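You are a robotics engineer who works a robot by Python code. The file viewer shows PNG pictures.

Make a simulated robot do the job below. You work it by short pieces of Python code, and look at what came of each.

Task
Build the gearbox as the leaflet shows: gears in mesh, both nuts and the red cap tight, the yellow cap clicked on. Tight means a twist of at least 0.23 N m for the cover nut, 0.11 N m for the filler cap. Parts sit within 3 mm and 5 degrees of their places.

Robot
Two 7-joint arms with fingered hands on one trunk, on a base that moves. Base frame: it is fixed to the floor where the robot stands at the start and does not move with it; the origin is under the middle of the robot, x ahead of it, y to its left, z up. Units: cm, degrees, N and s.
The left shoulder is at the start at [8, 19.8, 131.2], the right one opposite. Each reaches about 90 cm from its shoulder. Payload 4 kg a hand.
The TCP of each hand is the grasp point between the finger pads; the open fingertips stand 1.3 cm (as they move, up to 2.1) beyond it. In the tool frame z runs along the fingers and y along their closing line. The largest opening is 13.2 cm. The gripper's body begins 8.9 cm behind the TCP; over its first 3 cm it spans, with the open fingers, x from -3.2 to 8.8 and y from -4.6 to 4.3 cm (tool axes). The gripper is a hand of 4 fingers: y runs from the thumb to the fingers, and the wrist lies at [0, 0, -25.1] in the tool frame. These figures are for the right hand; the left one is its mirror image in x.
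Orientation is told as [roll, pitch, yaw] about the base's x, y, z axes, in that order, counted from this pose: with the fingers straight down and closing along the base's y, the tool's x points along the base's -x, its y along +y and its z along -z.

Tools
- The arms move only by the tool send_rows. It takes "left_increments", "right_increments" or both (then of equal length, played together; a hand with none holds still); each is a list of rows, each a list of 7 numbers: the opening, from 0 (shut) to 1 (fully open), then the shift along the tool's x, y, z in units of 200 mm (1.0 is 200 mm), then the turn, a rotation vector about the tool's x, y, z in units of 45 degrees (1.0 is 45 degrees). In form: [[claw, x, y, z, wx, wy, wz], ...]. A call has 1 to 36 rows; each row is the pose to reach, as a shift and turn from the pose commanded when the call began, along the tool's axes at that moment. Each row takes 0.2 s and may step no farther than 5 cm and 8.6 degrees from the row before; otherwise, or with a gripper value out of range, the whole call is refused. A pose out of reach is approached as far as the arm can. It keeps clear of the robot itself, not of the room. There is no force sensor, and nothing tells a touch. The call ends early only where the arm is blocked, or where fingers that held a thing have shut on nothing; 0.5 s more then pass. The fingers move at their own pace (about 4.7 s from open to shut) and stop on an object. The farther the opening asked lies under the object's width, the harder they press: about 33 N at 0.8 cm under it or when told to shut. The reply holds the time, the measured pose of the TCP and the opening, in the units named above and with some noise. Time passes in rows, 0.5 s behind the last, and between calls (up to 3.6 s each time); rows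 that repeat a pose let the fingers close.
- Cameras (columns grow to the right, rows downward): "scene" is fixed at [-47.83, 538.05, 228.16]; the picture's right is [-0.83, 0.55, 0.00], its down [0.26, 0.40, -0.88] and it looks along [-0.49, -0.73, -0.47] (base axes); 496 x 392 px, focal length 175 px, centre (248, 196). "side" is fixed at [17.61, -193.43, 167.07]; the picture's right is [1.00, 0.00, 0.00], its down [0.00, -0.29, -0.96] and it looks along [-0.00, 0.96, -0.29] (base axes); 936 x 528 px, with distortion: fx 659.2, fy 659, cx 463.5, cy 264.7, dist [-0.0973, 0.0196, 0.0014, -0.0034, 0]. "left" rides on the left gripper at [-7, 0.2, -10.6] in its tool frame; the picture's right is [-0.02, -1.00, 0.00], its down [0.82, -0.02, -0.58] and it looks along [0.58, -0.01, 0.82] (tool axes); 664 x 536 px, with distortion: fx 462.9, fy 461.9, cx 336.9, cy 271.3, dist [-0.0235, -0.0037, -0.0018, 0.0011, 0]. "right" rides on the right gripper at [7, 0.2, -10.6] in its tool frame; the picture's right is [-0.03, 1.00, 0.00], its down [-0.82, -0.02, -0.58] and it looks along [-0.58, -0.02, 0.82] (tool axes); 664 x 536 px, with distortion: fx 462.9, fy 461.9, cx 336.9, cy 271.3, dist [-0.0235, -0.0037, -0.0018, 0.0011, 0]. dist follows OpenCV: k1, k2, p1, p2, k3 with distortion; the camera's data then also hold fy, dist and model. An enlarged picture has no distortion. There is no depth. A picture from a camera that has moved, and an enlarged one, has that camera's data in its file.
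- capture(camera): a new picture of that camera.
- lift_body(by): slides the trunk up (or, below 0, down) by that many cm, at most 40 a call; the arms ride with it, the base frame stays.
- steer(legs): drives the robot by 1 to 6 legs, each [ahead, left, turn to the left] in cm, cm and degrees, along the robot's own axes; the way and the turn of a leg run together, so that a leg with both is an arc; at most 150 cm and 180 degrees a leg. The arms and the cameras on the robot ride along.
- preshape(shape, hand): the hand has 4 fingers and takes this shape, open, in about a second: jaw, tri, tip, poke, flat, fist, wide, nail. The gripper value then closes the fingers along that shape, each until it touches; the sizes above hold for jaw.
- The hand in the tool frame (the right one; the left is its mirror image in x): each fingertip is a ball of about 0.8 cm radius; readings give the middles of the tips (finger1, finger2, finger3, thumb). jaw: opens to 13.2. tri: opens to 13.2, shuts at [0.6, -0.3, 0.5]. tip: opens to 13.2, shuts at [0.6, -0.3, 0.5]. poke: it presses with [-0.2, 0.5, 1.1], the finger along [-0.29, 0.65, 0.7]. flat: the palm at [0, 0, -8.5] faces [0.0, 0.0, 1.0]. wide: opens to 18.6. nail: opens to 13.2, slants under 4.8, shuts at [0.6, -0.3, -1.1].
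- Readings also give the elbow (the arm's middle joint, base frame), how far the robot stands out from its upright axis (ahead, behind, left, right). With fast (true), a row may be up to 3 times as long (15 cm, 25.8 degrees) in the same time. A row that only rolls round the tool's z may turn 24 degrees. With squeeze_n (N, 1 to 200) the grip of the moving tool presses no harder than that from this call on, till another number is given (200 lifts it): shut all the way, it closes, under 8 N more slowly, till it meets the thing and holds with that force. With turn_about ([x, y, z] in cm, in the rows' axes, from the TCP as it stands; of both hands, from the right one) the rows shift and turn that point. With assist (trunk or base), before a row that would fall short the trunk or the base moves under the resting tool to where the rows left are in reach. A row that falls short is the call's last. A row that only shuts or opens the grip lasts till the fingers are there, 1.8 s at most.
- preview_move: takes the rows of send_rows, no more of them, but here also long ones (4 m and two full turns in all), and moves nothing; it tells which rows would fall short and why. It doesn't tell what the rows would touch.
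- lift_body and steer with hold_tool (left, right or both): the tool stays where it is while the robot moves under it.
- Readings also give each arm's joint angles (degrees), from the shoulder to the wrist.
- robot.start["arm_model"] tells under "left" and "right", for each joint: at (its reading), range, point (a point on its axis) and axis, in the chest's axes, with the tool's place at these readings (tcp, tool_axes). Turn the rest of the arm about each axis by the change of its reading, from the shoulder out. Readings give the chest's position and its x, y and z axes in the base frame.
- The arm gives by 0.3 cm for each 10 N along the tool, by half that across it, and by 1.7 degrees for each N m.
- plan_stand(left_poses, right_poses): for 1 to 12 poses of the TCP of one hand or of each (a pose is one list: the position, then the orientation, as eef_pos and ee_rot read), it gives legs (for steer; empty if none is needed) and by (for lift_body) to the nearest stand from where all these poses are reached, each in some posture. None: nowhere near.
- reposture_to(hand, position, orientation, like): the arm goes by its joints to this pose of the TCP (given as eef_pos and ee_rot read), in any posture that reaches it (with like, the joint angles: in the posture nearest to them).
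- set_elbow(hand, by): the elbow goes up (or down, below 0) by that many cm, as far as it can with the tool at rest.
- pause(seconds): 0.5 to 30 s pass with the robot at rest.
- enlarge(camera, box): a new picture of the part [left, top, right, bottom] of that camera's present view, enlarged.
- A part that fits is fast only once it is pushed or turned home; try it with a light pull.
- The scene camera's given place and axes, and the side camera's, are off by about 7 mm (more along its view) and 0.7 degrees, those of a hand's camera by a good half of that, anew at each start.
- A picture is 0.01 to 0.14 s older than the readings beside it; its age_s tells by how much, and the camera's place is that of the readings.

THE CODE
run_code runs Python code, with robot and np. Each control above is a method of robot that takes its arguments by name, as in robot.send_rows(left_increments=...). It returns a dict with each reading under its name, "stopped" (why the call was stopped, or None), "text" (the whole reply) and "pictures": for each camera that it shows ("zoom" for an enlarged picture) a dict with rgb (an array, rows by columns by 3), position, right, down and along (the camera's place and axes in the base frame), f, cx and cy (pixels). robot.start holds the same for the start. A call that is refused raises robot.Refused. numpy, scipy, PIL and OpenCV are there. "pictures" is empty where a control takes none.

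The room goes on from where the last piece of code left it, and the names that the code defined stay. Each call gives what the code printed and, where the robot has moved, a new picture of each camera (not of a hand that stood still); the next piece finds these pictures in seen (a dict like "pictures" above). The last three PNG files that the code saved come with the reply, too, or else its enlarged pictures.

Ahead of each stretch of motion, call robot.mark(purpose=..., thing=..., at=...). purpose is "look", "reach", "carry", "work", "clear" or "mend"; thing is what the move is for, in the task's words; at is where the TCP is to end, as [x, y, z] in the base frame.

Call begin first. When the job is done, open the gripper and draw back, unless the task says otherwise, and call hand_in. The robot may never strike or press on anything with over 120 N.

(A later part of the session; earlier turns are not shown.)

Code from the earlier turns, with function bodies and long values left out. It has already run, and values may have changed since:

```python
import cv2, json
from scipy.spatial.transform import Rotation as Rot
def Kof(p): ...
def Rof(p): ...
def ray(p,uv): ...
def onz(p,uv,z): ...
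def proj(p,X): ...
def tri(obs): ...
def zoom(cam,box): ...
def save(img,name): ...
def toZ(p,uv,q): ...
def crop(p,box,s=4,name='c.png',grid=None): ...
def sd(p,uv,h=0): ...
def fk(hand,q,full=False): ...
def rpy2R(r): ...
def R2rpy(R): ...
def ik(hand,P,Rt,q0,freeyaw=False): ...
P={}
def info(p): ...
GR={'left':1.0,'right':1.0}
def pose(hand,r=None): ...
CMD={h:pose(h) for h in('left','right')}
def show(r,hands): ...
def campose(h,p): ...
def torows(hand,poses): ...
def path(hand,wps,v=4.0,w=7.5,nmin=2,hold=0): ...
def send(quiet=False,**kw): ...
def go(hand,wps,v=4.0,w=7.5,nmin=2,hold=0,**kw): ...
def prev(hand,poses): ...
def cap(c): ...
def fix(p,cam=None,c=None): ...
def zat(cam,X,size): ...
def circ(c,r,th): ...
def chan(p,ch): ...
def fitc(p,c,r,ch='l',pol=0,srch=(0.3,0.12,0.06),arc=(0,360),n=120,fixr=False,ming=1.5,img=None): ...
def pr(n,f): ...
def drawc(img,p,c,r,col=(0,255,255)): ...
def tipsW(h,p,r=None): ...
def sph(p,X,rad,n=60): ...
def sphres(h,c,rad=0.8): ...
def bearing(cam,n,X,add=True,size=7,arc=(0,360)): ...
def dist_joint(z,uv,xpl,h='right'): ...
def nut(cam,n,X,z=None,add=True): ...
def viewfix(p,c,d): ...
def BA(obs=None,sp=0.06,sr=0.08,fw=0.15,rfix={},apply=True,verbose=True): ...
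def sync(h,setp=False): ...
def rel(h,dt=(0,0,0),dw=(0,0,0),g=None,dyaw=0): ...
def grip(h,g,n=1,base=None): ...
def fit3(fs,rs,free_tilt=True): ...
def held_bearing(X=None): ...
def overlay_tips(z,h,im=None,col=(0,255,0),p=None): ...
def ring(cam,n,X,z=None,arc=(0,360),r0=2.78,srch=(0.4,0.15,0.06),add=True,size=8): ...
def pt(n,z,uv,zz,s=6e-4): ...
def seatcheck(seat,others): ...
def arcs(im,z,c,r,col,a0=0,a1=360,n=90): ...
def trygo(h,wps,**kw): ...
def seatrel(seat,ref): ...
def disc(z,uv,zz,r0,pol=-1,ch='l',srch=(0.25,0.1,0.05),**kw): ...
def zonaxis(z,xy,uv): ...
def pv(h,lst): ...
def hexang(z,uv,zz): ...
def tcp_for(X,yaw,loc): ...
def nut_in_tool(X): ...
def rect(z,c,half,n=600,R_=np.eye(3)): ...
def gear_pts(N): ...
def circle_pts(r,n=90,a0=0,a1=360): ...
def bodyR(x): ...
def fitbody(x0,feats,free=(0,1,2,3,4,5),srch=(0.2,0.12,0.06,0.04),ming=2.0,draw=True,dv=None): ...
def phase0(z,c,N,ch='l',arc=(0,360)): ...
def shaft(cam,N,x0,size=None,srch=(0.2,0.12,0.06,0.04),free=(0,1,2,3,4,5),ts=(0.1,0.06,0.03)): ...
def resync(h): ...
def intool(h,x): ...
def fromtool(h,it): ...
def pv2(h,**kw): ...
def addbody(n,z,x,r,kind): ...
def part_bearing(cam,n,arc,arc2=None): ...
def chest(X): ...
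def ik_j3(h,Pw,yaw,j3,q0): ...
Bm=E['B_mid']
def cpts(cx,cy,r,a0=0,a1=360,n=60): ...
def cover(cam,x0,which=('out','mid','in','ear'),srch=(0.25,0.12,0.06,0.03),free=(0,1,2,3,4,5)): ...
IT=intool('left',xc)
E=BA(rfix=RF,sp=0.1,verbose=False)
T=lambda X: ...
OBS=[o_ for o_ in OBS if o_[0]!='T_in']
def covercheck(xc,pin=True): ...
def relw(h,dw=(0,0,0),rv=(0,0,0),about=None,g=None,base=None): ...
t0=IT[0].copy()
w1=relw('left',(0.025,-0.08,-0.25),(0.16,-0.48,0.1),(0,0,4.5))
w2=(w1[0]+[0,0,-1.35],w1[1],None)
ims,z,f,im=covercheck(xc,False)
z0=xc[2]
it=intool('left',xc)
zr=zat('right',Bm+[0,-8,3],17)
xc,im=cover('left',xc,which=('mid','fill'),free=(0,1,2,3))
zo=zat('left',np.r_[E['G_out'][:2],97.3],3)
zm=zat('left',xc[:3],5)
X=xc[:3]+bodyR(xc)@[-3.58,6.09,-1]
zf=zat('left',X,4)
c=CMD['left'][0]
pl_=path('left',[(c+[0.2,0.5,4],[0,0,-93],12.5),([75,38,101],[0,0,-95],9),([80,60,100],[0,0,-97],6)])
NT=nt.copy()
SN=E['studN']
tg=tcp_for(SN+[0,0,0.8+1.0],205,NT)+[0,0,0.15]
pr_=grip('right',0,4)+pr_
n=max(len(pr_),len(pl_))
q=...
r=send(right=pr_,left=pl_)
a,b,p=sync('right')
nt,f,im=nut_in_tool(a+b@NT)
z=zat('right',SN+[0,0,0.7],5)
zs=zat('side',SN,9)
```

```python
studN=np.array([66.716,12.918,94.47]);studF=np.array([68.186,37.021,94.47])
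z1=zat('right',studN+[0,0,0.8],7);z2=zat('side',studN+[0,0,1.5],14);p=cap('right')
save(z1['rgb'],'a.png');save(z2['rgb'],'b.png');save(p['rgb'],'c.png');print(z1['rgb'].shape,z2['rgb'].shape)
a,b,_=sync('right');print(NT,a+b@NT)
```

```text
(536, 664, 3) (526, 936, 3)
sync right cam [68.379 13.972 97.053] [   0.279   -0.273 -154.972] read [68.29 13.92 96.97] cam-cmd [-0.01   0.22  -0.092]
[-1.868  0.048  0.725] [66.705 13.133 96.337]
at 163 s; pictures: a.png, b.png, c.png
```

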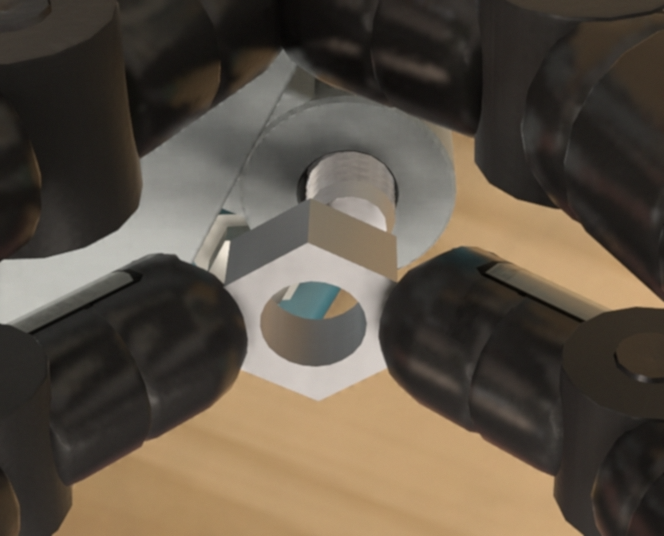

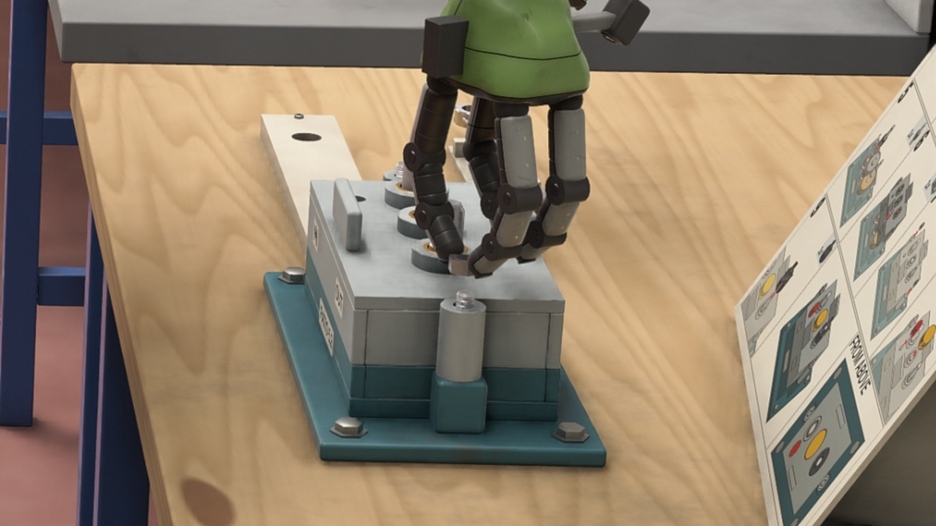

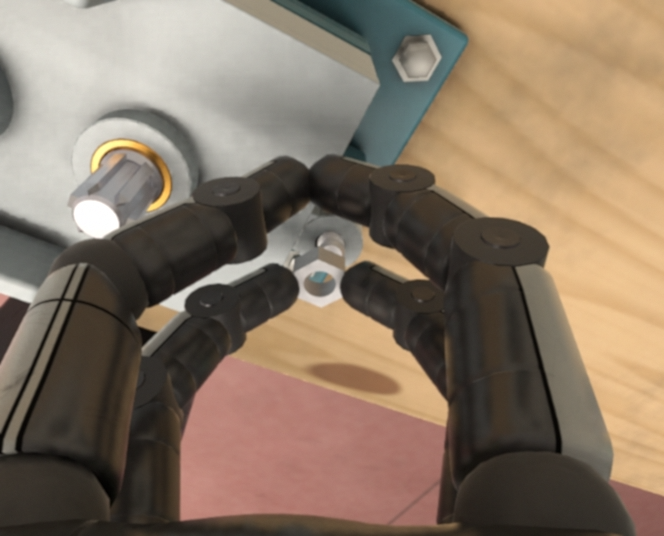

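```python
z=z1;im=z['rgb'].copy()
fe=fitc(z,[66.716,12.918,93.70],1.2,'l',0,srch=(0.2,0.08,0.04),img=im,ming=1.5);pr('ear',fe)
fs=fitc(z,studN,0.4,'l',-1,srch=(0.12,0.06,0.04),img=im,ming=1.5,fixr=True,arc=(-50,100));pr('top',fs)
fh=fitc(z,[66.716,12.918,93.70],0.55,'l',1,srch=(0.15,0.06,0.04),img=im,ming=2,arc=(-70,120));pr('hole',fh)
a,b=campose('right',z)
fn=fitc(z,a+b@NT,0.53,'l',1,srch=(0.2,0.08,0.04),img=im,ming=2);pr('nut',fn)
for f,r in((fe,1.2),(fs,.4),(fh,.55),(fn,.53)):
    print(b.T@(f['c']-a),fit3([f],[r],False))
print(a,R2rpy(b))
save(cv2.resize(im,None,fx=1.8,fy=1.8),'a.png')
```

```text
ear [66.738 12.808 93.7  ] r 1.235 rms 0.0134 n 71
top [66.77  12.781 94.47 ] r 0.400 rms 0.0035 n 82
hole [66.727 12.8   93.7  ] r 0.579 rms 0.0044 n 106
nut [66.707 13.136 96.337] r 0.530 rms 0.0018 n 118
[-1.963  0.344  3.364] (array([-1.71 ,  0.36 ,  2.958]), array([0., 0.]), np.float64(0.013705571084528505))
[-1.949  0.385  2.594] (array([-1.853,  0.389,  2.44 ]), array([0., 0.]), np.float64(0.0035075962775874257))
[-1.976  0.346  3.364] (array([-1.514,  0.377,  2.622]), array([0., 0.]), np.float64(0.0043837415199314365))
[-1.865  0.047  0.725] (array([-1.876,  0.046,  0.74 ]), array([0., 0.]), np.float64(0.0017381393862356824))
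[68.379 13.972 97.053] [   0.279   -0.273 -154.972]
at 163 s; pictures: a.png
```

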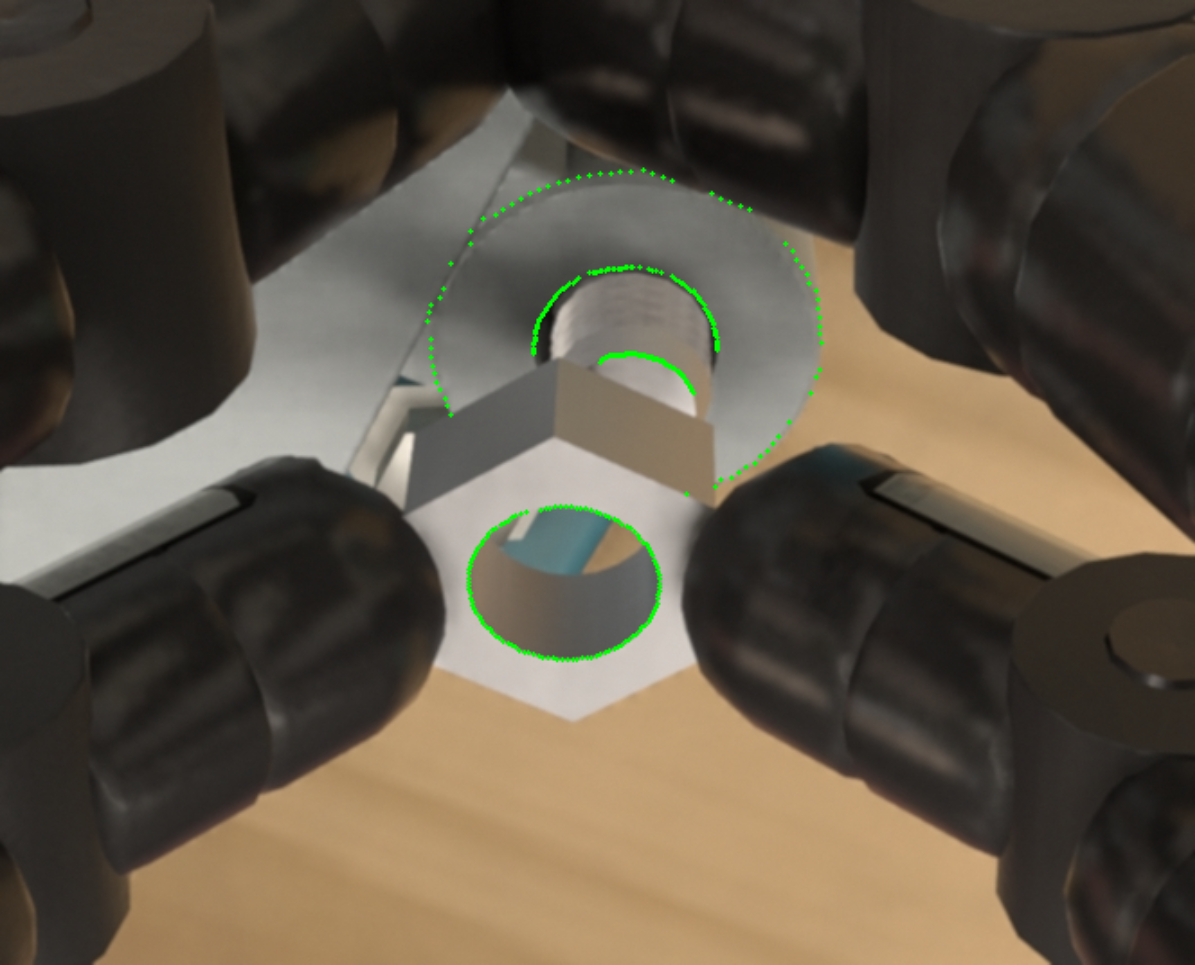

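```python
def earfit(h,stud,img=False,show_=True):
    z=zat(h,stud+[0,0,0.3],6);im=z['rgb'].copy();a,b=campose(h,z)
    camdir=np.degrees(np.arctan2(*(np.array(z['position'])-stud)[[1,0]]))
    out={}
    try:
        fh=fitc(z,[stud[0],stud[1],93.70],0.575,'l',1,srch=(0.2,0.06,0.04),img=im,ming=2,arc=(camdir-90,camdir+90),fixr=True);pr('hole',fh);out['hole']=fh['c'];print('  in tool',b.T@(fh['c']-a))
    except Exception as e: print('hole',e)
    try:
        fn=fitc(z,a+b@NT,0.53,'l',1,srch=(0.25,0.08,0.04),img=im,ming=2);pr('nut',fn);o=fit3([fn],[.53],True);o2=fit3([fn],[.53],False);print('  in tool',b.T@(fn['c']-a),o2[0],o[:2]);out['nut']=fn['c']
    except Exception as e: print('nut',e)
    save(cv2.resize(im,None,fx=1.5,fy=1.5),'a.png');return out,z
t=rel('right',(-0.045,0.31,0.8))
robot.mark(purpose='carry',thing='first nut',at=[float(x) for x in t[0]-[0,0,0.6]])
r=go('right',[t],v=0.5,nmin=3)
o,z=earfit('right',studN)
save(zat('side',studN+[0,0,1.0],7)['rgb'],'b.png')
```

```text
t 164.3 stopped None chest [28.69, 27.25, 139.86] [0.0018, 0.0004, 1.0]
right [68.4, 13.67, 96.18] [0.2, -0.2, -155.1] w 0.5 q [-15.2, -41.6, 86.6, 58.2, 132.8, 129.9, -150.4]
   cmd [68.479 13.452 96.344] [   0.    0. -155.] tips [[1.81, 0.58, 0.45], [-1.82, 1.53, 0.43], [-1.79, -1.4, 0.48], [1.76, -0.68, 0.41]]
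hole [66.778 12.785 93.7  ] r 0.575 rms 0.0186 n 51
  in tool [-1.806 -0.057  2.599]
nut [66.778 12.676 95.575] r 0.531 rms 0.0018 n 120
  in tool [-1.865  0.048  0.725] [-1.875  0.046  0.738] (array([-1.865,  0.048,  0.724]), array([ 0.188, -0.165]))
at 164 s; pictures: scene, right, side, a.png, b.png
```

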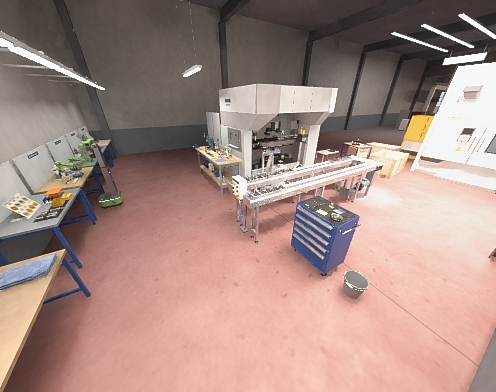

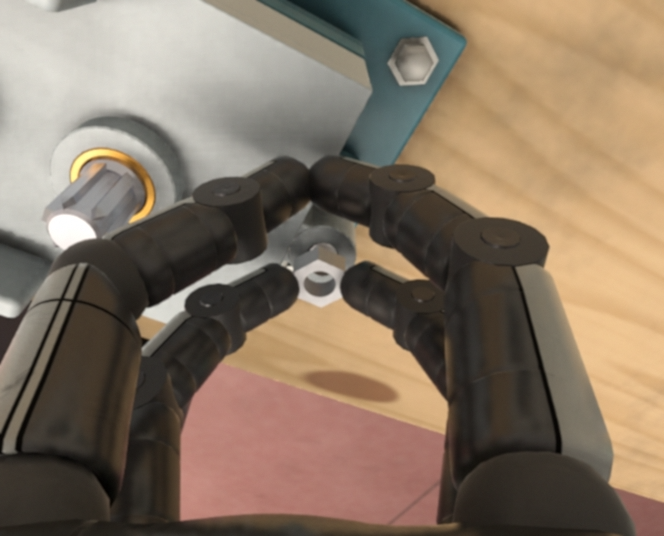

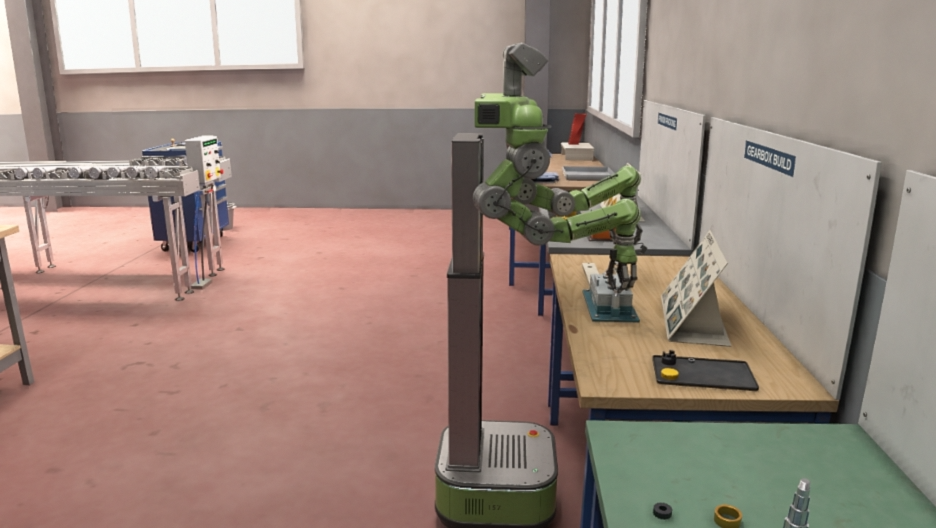

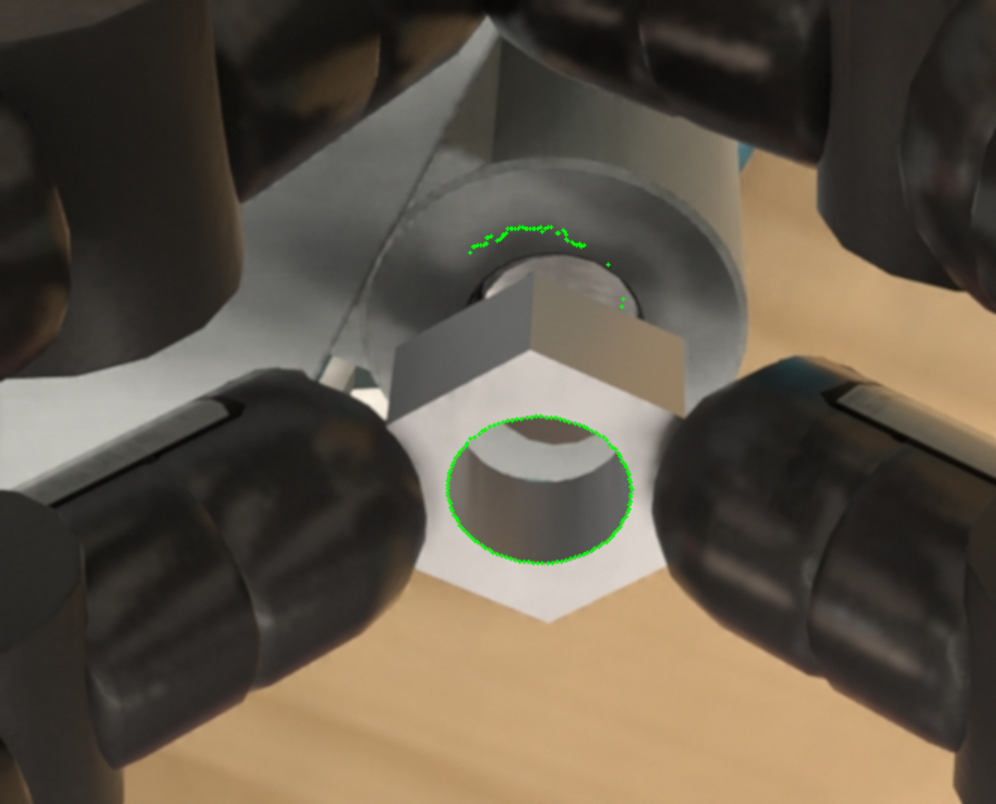

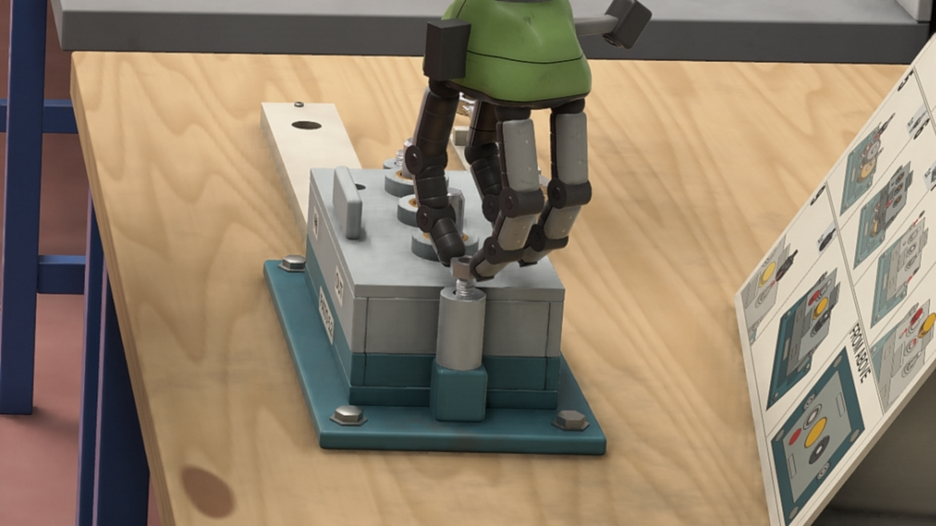

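```python
im=z['rgb'].copy();a,b=campose('right',z)
c0=a+b@np.array([-1.93,0.06,2.6]);c0[2]=93.7
fh=fitc(z,c0,0.578,'l',1,srch=(0.1,0.05,0.03),img=im,ming=2,arc=(-40,85),fixr=True);pr('hole',fh);print(b.T@(fh['c']-a))
fe=fitc(z,c0,1.24,'l',0,srch=(0.1,0.05,0.03),img=im,ming=1.5,arc=(-70,120));pr('ear',fe);print(b.T@(fe['c']-a))
c0[2]=94.37
fs=fitc(z,c0,0.5,'l',1,srch=(0.15,0.05,0.03),img=im,ming=3,arc=(180,230),fixr=True);pr('stud',fs);print(b.T@(fs['c']-a))
save(cv2.resize(im,None,fx=1.5,fy=1.5),'a.png')
s=zat('side',studN+[0,0,1.0],7);save(cv2.resize(s['rgb'][220:330,410:520],None,fx=8,fy=8,interpolation=cv2.INTER_CUBIC),'b.png')
```

```text
hole [66.687 12.596 93.7  ] r 0.578 rms 0.0032 n 94
[-1.969  0.076  2.6  ]
ear [66.709 12.601 93.7  ] r 1.228 rms 0.0045 n 91
[-1.947  0.08   2.6  ]
stud [66.759 12.6   94.37 ] r 0.500 rms 0.0041 n 120
[-1.906  0.104  1.93 ]
at 164 s; pictures: a.png, b.png
```

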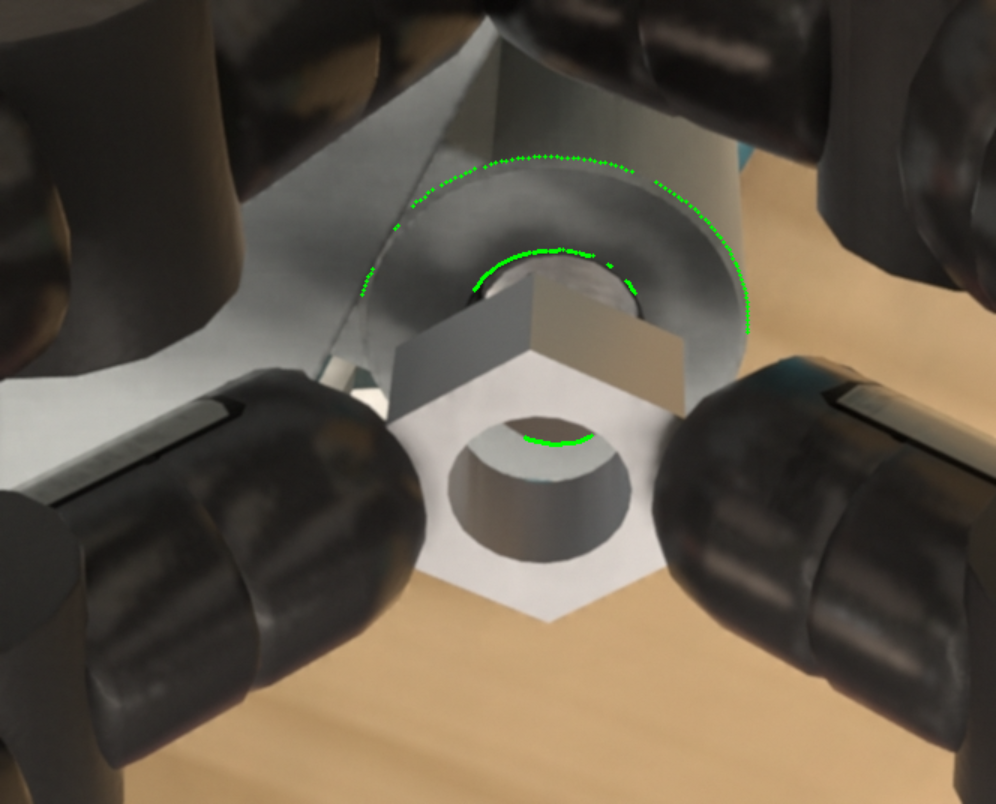

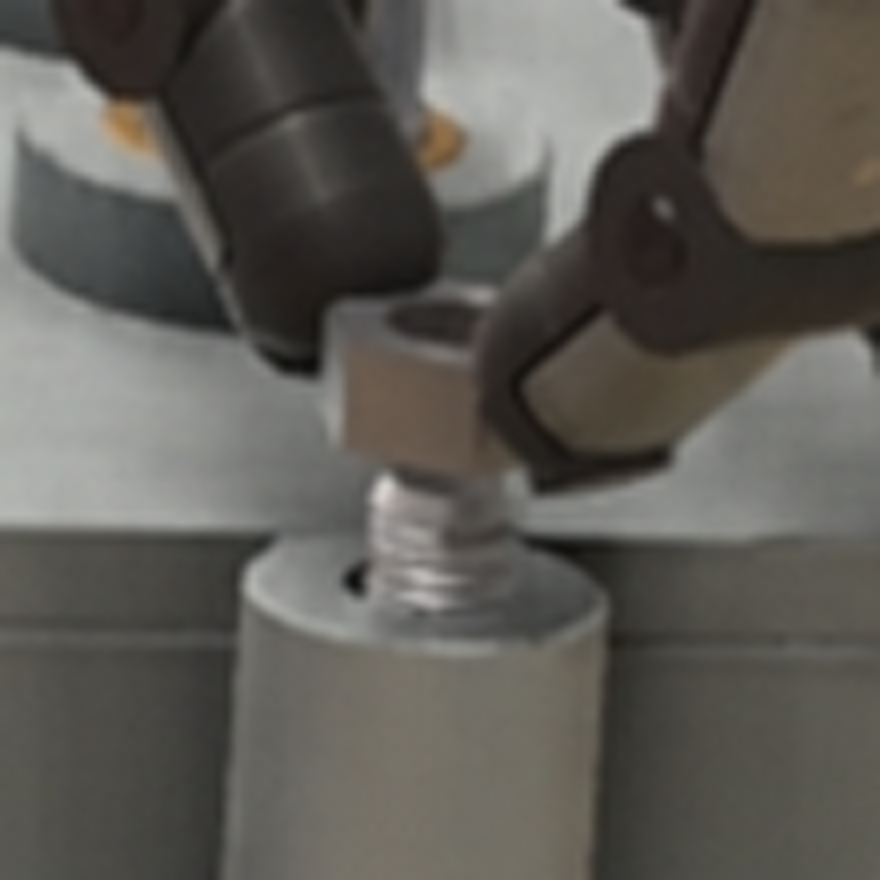

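```python
def earfit(h,stud,guess=None,sv='a.png'):
    z=zat(h,stud+[0,0,0.3],6);im=z['rgb'].copy();a,b=campose(h,z)
    cd=np.degrees(np.arctan2(*(np.array(z['position'])-stud)[[1,0]]));out={'a':a,'b':b}
    try:
        fn=fitc(z,a+b@(NT if guess is None else guess),0.53,'l',1,srch=(0.25,0.08,0.04),img=im,ming=2);pr('nut',fn);o=fit3([fn],[.531],True);o2=fit3([fn],[.531],False);print('  nut in tool',o2[0],o[:2],'world',a+b@o2[0]);out['nut']=o2[0]
    except Exception as e: print('nut',e)
    try:
        c0=a+b@NT;c0[2]=93.7
        fe=fitc(z,c0,1.23,'l',0,srch=(0.2,0.06,0.03),img=im,ming=1.5,arc=(cd-75,cd+75),fixr=True);pr('ear',fe);print('  ear in tool',b.T@(fe['c']-a));out['ear']=fe['c']
    except Exception as e: print('ear',e)
    save(cv2.resize(im,None,fx=1.5,fy=1.5),sv);return out,z
def sidez(X,name='b.png',half=55,k=8):
    s=zat('side',X,7);u=proj(fix(s),np.array([X]))[0].round().astype(int);im=cv2.resize(s['rgb'][u[1]-half:u[1]+half,u[0]-half:u[0]+half],None,fx=k,fy=k,interpolation=cv2.INTER_CUBIC)
    if name: save(im,name)
    return im
t=rel('right',(-0.05,0.04,0.6))
r=go('right',[t],v=0.3,nmin=3)
o,z=earfit('right',studN);sidez(studN+[0,0,0.5]);
```

```text
t 165.1 stopped None chest [28.66, 27.28, 139.88] [0.0016, 0.0007, 1.0]
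right [68.56, 13.61, 95.76] [0.2, -0.2, -155.1] w 0.51 q [-15.0, -41.2, 85.8, 58.2, 133.3, 129.1, -150.1]
   cmd [68.451 13.394 95.744] [   0.    0. -155.] tips [[1.81, 0.58, 0.45], [-1.72, 1.42, 0.55], [-1.79, -1.4, 0.48], [1.76, -0.68, 0.41]]
nut [66.897 12.89  95.168] r 0.523 rms 0.0020 n 95
  nut in tool [-2.039  0.012  0.916] (array([-2.036,  0.012,  0.911]), array([ 0.184, -0.286])) world [66.76  12.841 94.977]
ear [66.766 12.947 93.7  ] r 1.230 rms 0.0147 n 73
  ear in tool [-1.982 -0.089  2.192]
Traceback (most recent call last):
  File "code92", line 18, in <module>
    o,z=earfit('right',studN);sidez(studN+[0,0,0.5]);
                              ~~~~~^^^^^^^^^^^^^^^^^
  File "code92", line 13, in sidez
    s=zat('side',X,7);u=proj(fix(s),np.array([X]))[0].round().astype(int);im=cv2.resize(s['rgb'][u[1]-half:u[1]+half,u[0]-half:u[0]+half],None,fx=k,fy=k,interpolation=cv2.INTER_CUBIC)
                                                                                                 ~^^^
IndexError: invalid index to scalar variable.
at 165 s; pictures: scene, right, side, a.png
```

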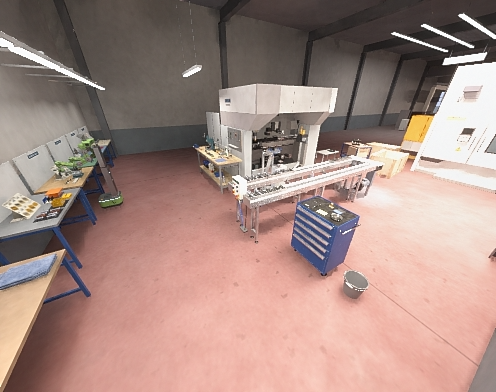

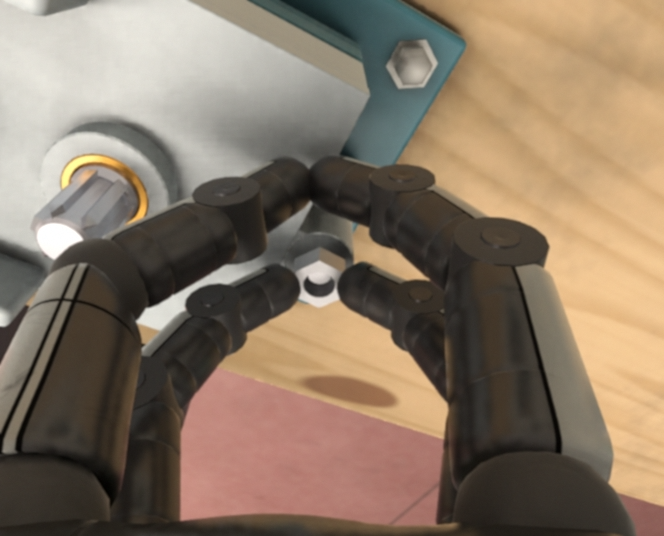

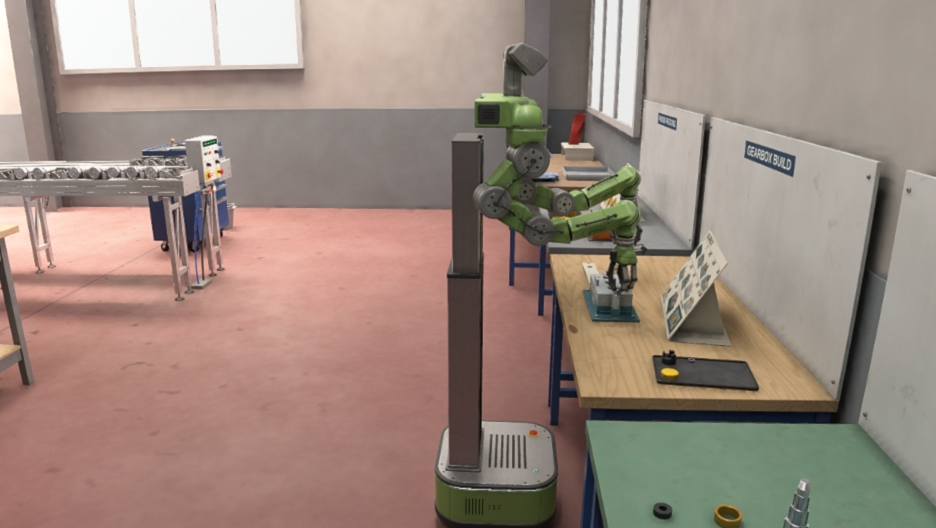

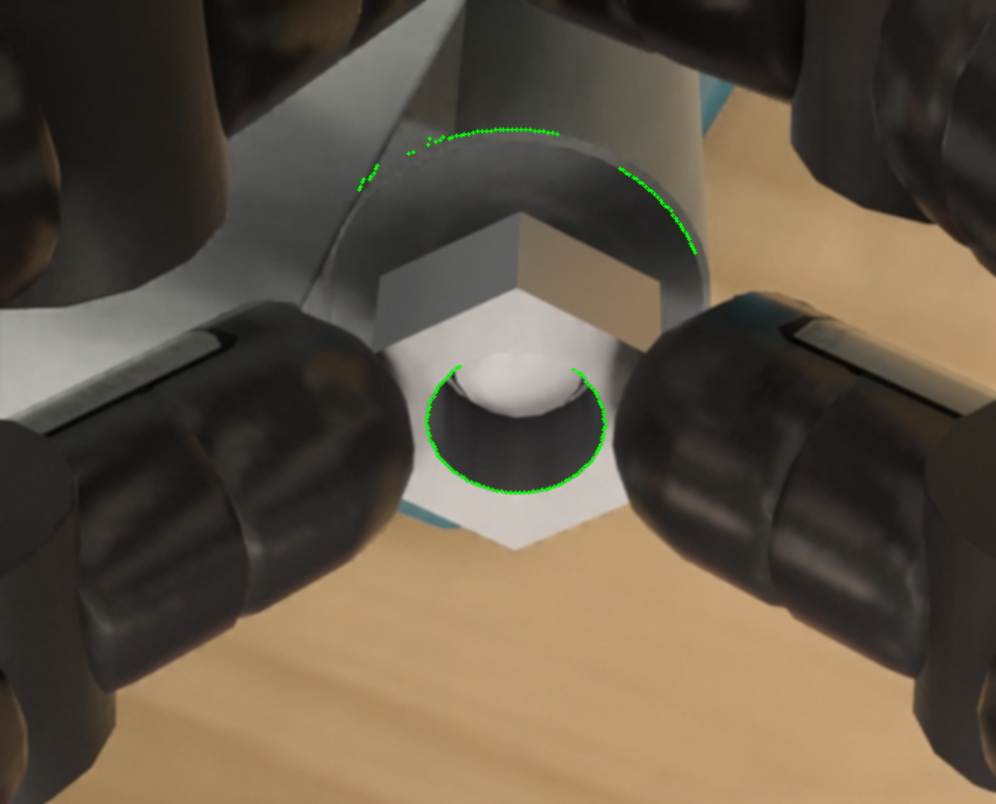

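```python
def sidez(X,name='b.png',half=55,k=8):
    s=zat('side',X,7);u=np.ravel(proj(fix(s),np.array([X]))).round().astype(int);im=cv2.resize(s['rgb'][u[1]-half:u[1]+half,u[0]-half:u[0]+half],None,fx=k,fy=k,interpolation=cv2.INTER_CUBIC)
    if name: save(im,name)
    return im
s0=sidez(studN+[0,0,0.5],None)
def ease(n,a=None):
    t=np.arange(1,n+1)/n;a=a or min(.5,1.5/n)
    return np.where(t<a,t*t/(2*a),np.where(t>1-a,(1-a)-(1-t)**2/(2*a),t-a/2))/(1-a)
def screw(h,axis,yaw0,yaw1,z0,z1,loc0,loc1=None,g=None,step=8.4):
    """poses that turn the hand about a vertical axis (cmd space); loc: the axis in the tool frame"""
    loc1=loc0 if loc1 is None else loc1;n=2
    while np.abs(np.diff(np.r_[0,ease(n)])).max()*abs(yaw1-yaw0)>step: n+=1
    out=[]
    for u in ease(n):
        R_=rpy2R([0,0,yaw0+(yaw1-yaw0)*u]);l=np.r_[np.array(loc0)*(1-u)+np.array(loc1)*u,0]
        out.append((np.r_[axis[:2],z0+(z1-z0)*u]-R_@l,R_,GR[h] if g is None else g/13.2))
    return out
p0,Rc=CMD['right'];AX=(p0+Rc@np.array([-2.0,0.01,0]))[:2];print(AX)
pp=screw('right',AX,205,115,p0[2],p0[2]-0.25,(-2.0,0.01),(-1.87,0.02))
robot.mark(purpose='work',thing='first nut',at=[float(x) for x in pp[-1][0]])
r=send(right=pp)
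o,z=earfit('right',studN,np.array([-1.95,0,0.85]));s1=sidez(studN+[0,0,0.5],None);save(np.hstack([s0,s1]),'b.png')
```

```text
[66.642 12.54 ]
t 168.0 stopped None chest [28.7, 27.39, 139.84] [0.0012, 0.0008, 1.0]
right [67.55, 11.01, 95.62] [-0.1, -0.4, 115.0] w 0.54 q [-10.4, -37.3, 71.6, 74.0, 127.5, 138.6, -71.2]
   cmd [67.451 10.854 95.494] [  0.   0. 115.] tips [[1.81, 0.58, 0.45], [-1.81, 1.24, 0.48], [-1.75, -1.5, 0.5], [1.76, -0.68, 0.41]]
nut [66.613 12.89  94.821] r 0.535 rms 0.0020 n 95
  nut in tool [-2.048 -0.043  0.77 ] (array([-2.051, -0.043,  0.773]), array([-0.059,  0.02 ])) world [66.634 12.83  94.901]
ear [66.577 12.768 93.7  ] r 1.230 rms 0.0075 n 94
  ear in tool [-2.01   0.034  1.971]
at 168 s; pictures: scene, right, side, a.png, b.png
```

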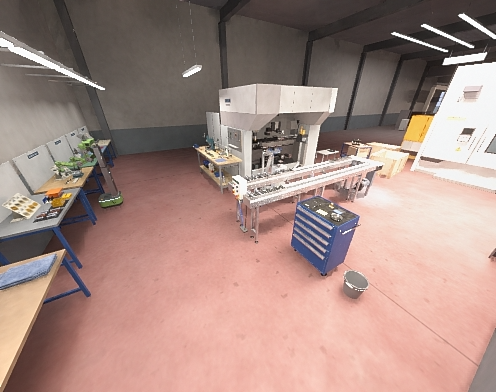

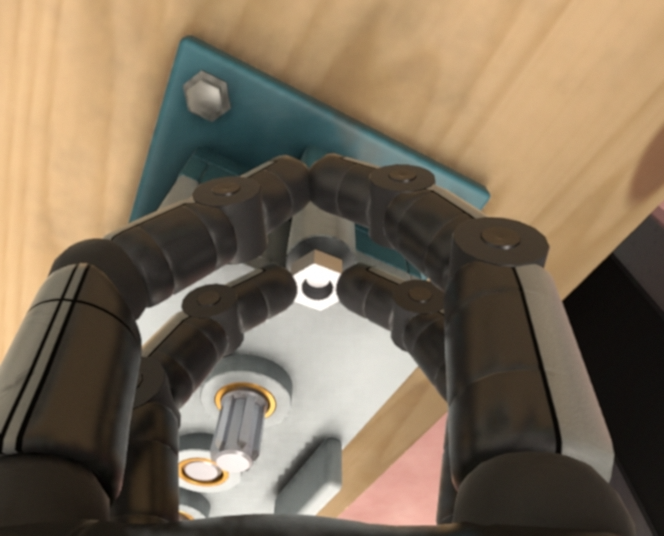

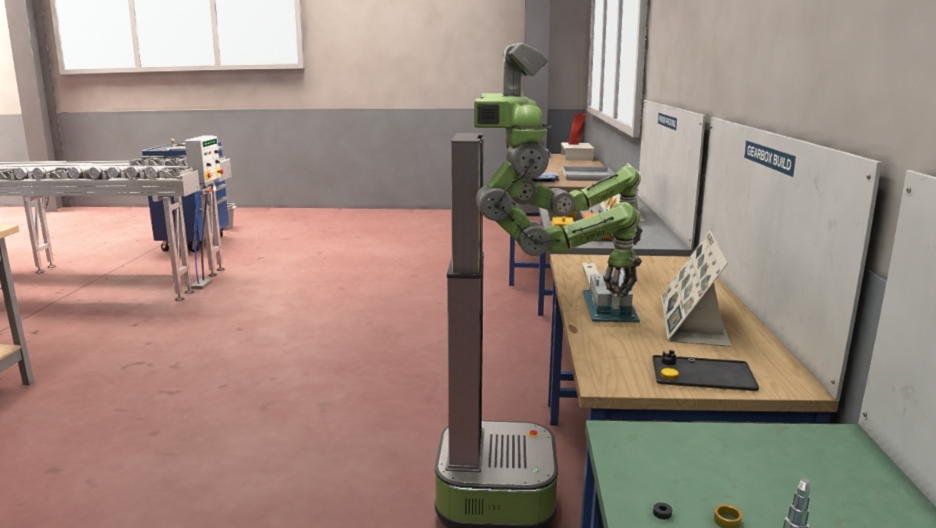

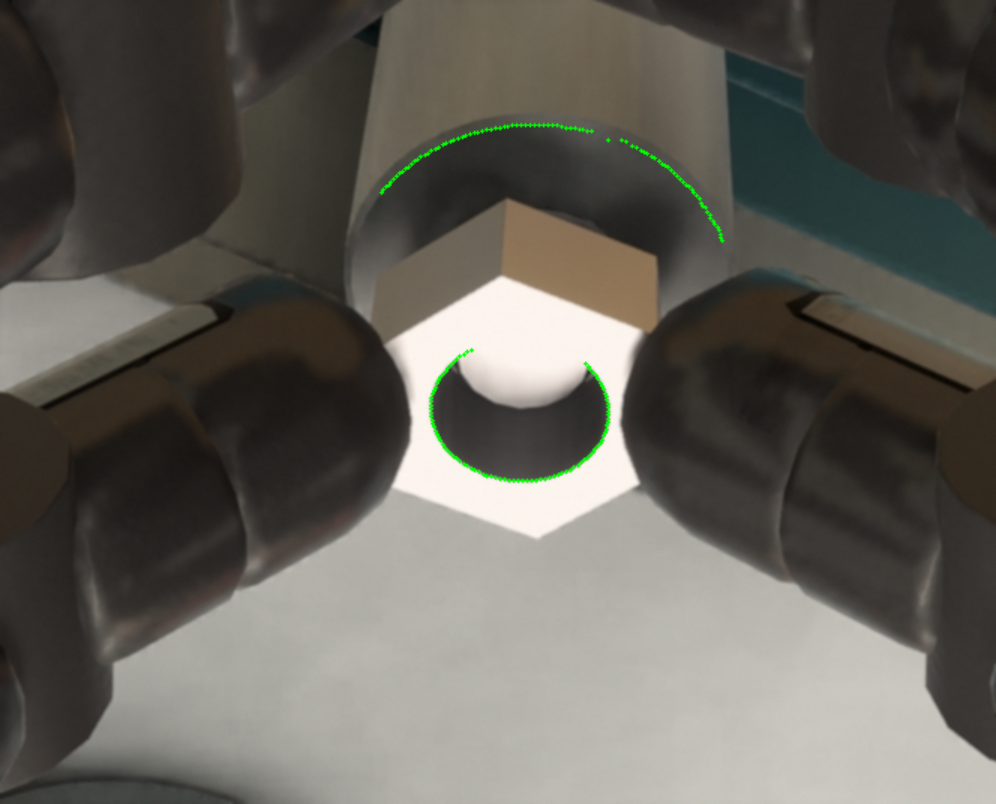

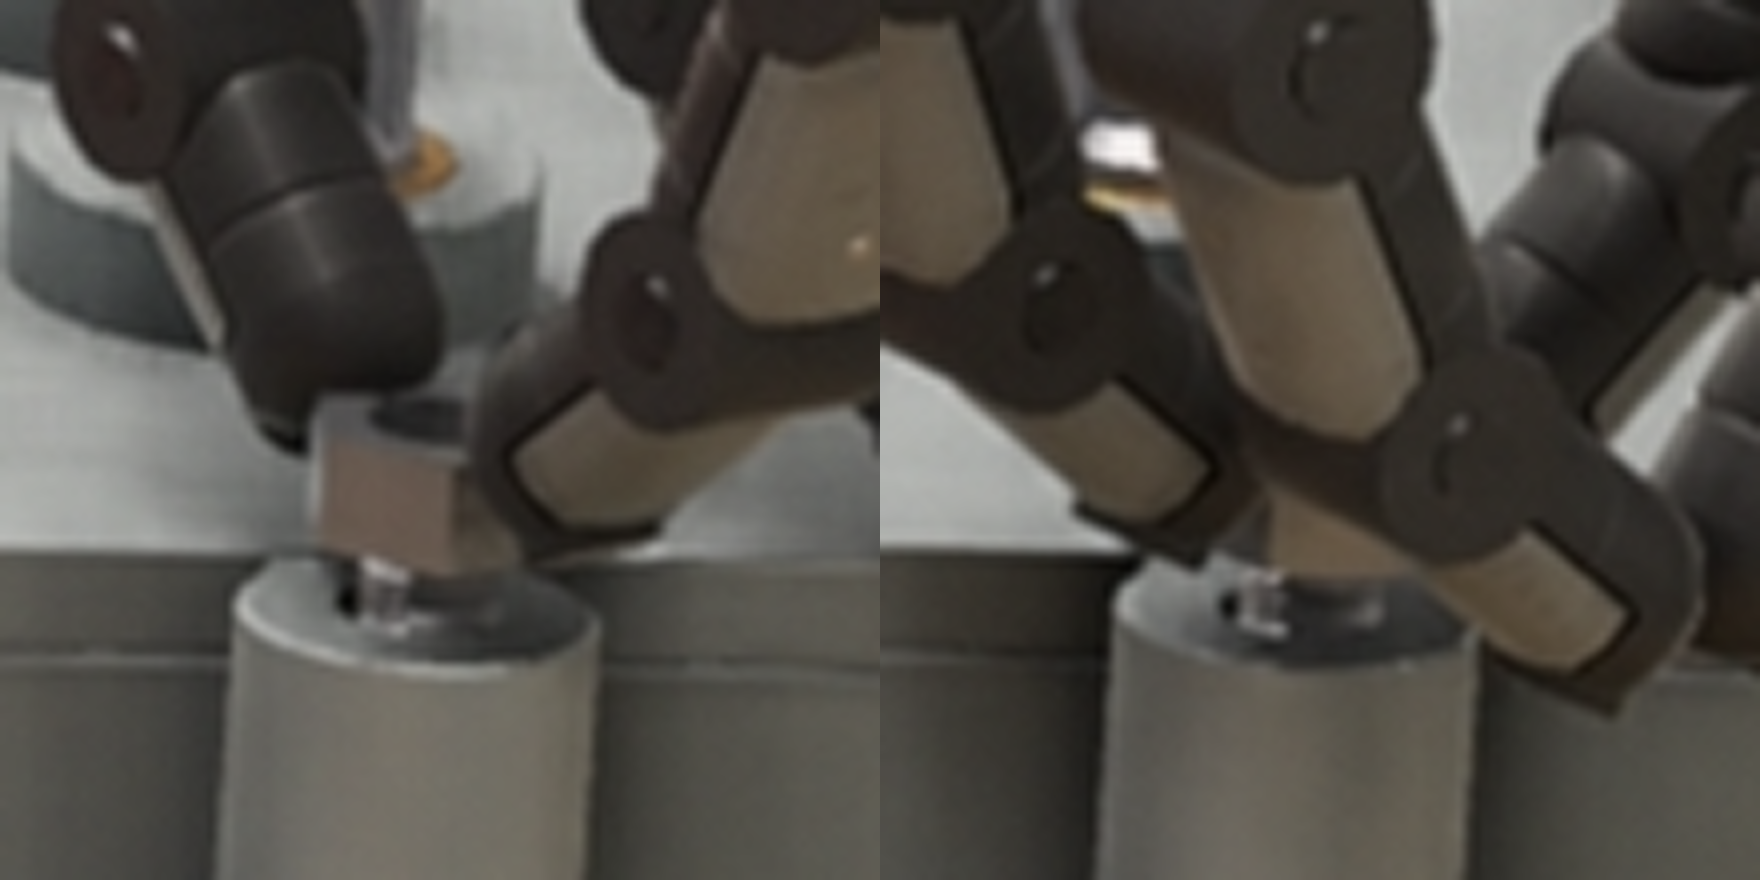

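```python
def screw(h,axis,yaw0,yaw1,z1,loc,g=None,step=8.4,base=None):
    """poses that turn the hand about a vertical axis (cmd space); any offset at the start fades out"""
    p0=(base or CMD[h])[0];n=2
    while np.abs(np.diff(np.r_[0,ease(n)])).max()*abs(yaw1-yaw0)>step: n+=1
    f=lambda y:np.r_[axis[:2],z1]-rpy2R([0,0,y])@np.r_[loc[:2],0]
    d=p0-f(yaw0);out=[]
    for u in ease(n):
        y=yaw0+(yaw1-yaw0)*u;k=max(0,1-u*max(1,abs(yaw1-yaw0)/60))
        out.append((f(y)+d*np.array([k,k,1-u]),rpy2R([0,0,y]),GR[h] if g is None else g/13.2))
    return out
AX=np.array([66.68,12.63])
pp=screw('right',AX,115,-95,95.53,(-1.87,0));q=prev('right',pp)
print(robot.start['arm_model']['right'])
if 'every row is in reach' in q['text']:
    robot.mark(purpose='work',thing='first nut',at=[float(x) for x in pp[-1][0]])
    r=send(right=pp)
    o,z=earfit('right',studN,np.array([-1.95,0,0.8]));sidez(studN+[0,0,0.5]);
```

```text
27 rows right hand would fall short: row 23, 24, 25, 26, 27 (row 23: joint 3, 7 at its end (1 is at the shoulder); short by 0.1 cm and 56.0 degrees; another posture of the arm reaches the last pose; with assist the robot looks for a place from which the rows are in reach)
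right fingertips at the last pose, as now bent (base frame): [[67.6, 16.3, 94.8], [68.0, 12.6, 94.9], [65.2, 12.9, 94.8], [66.3, 16.4, 94.9]]
{'at': [-16.58, -24.85, 91.88, 51.11, 105.75, 163.92, 32.34], 'range': [[-107.0, 107.0], [-66.0, 124.0], [-26.0, 95.0], [2.0, 147.0], [-164.0, 164.0], [-164.0, 164.0], [-172.0, 172.0]], 'point': [[7.68, -19.85, 10.02], [7.71, -19.84, 0.02], [0.98, -21.84, -15.24], [17.15, -17.03, -18.44], [27.03, -14.09, -16.98], [44.54, -8.87, -7.16], [44.57, -8.87, -14.16]], 'axis': [[0.0022, 0.0007, -1.0], [0.2853, -0.9584, 0.0], [0.2853, -0.9584, 0.0], [0.2853, -0.9584, 0.0], [0.8441, 0.2513, 0.4737], [0.7335, 0.4636, -0.4971], [0.0037, 0.0008, -1.0]], 'slides': [False, False, False, False, False, False, False], 'tcp': [44.63, -8.85, -32.29], 'tool_axes': [[-1.0, 0.0001, -0.0037], [0.0001, 1.0, 0.0008], [0.0037, 0.0008, -1.0]]}
at 168 s; pictures: scene, side
```

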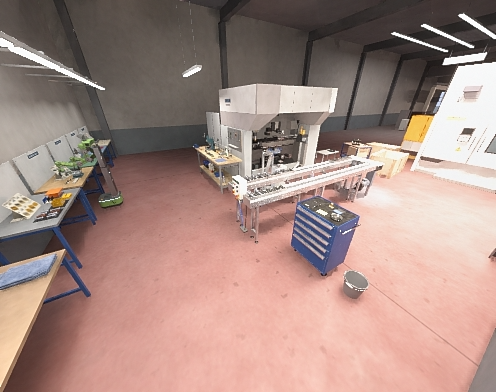

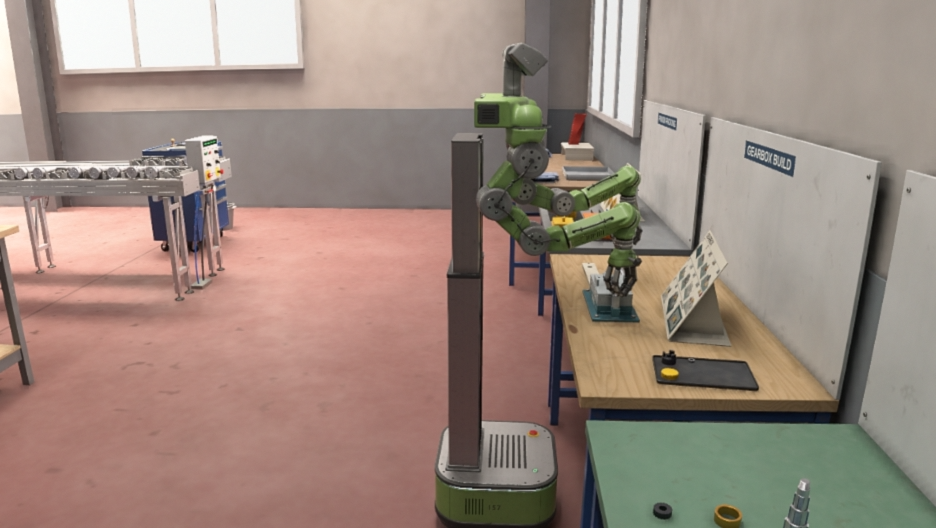

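```python
def torows(hand,poses):
    p0,Rc=CMD[hand];rows=[];last=np.zeros(3)
    for p,Rt,g in poses:
        v=Rot.from_matrix(Rc.T@Rt).as_rotvec(degrees=True);n=np.linalg.norm(v)
        if n>1e-6: v=min([v*(1+360*k/n) for k in(-1,0,1)],key=lambda w:np.linalg.norm(w-last))
        last=v;rows.append([float(np.clip(g,0,1))]+list(Rc.T@(p-p0)/20)+list(v/45))
    return [[float(x) for x in r] for r in rows]
pp=screw('right',AX,115,-95,95.53,(-1.87,0));q=prev('right',pp)
if 'every row is in reach' in q['text']:
    robot.mark(purpose='work',thing='first nut',at=[float(x) for x in pp[-1][0]])
    r=send(right=pp)
    o,z=earfit('right',studN,np.array([-1.95,0,0.8]));sidez(studN+[0,0,0.5]);
```

```text
27 rows every row is in reach
right fingertips at the last pose, as now bent (base frame): [[67.6, 16.3, 94.8], [68.0, 12.6, 94.9], [65.2, 12.9, 94.8], [66.3, 16.4, 94.9]]
t 173.6 stopped None chest [28.81, 27.22, 140.28] [0.002, 0.0008, 1.0]
right [66.9, 14.59, 95.43] [0.0, -0.4, -94.8] w 0.52 q [-17.5, -16.5, 34.4, 100.4, 104.4, 165.1, 123.2]
   cmd [66.843 14.493 95.53 ] [  0.   0. -95.] tips [[1.81, 0.58, 0.45], [-1.78, 1.49, 0.56], [-1.73, -1.4, 0.5], [1.76, -0.68, 0.41]]
nut [66.774 12.57  94.73 ] r 0.541 rms 0.0031 n 114
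  nut in tool [-1.997  0.076  0.606] (array([-1.998,  0.076,  0.607]), array([-0.011, -0.131])) world [66.801 12.721 94.925]
ear [66.77  12.779 93.7  ] r 1.230 rms 0.0123 n 99
  ear in tool [-1.933  0.041  1.83 ]
at 174 s; pictures: scene, right, side, a.png, b.png
```

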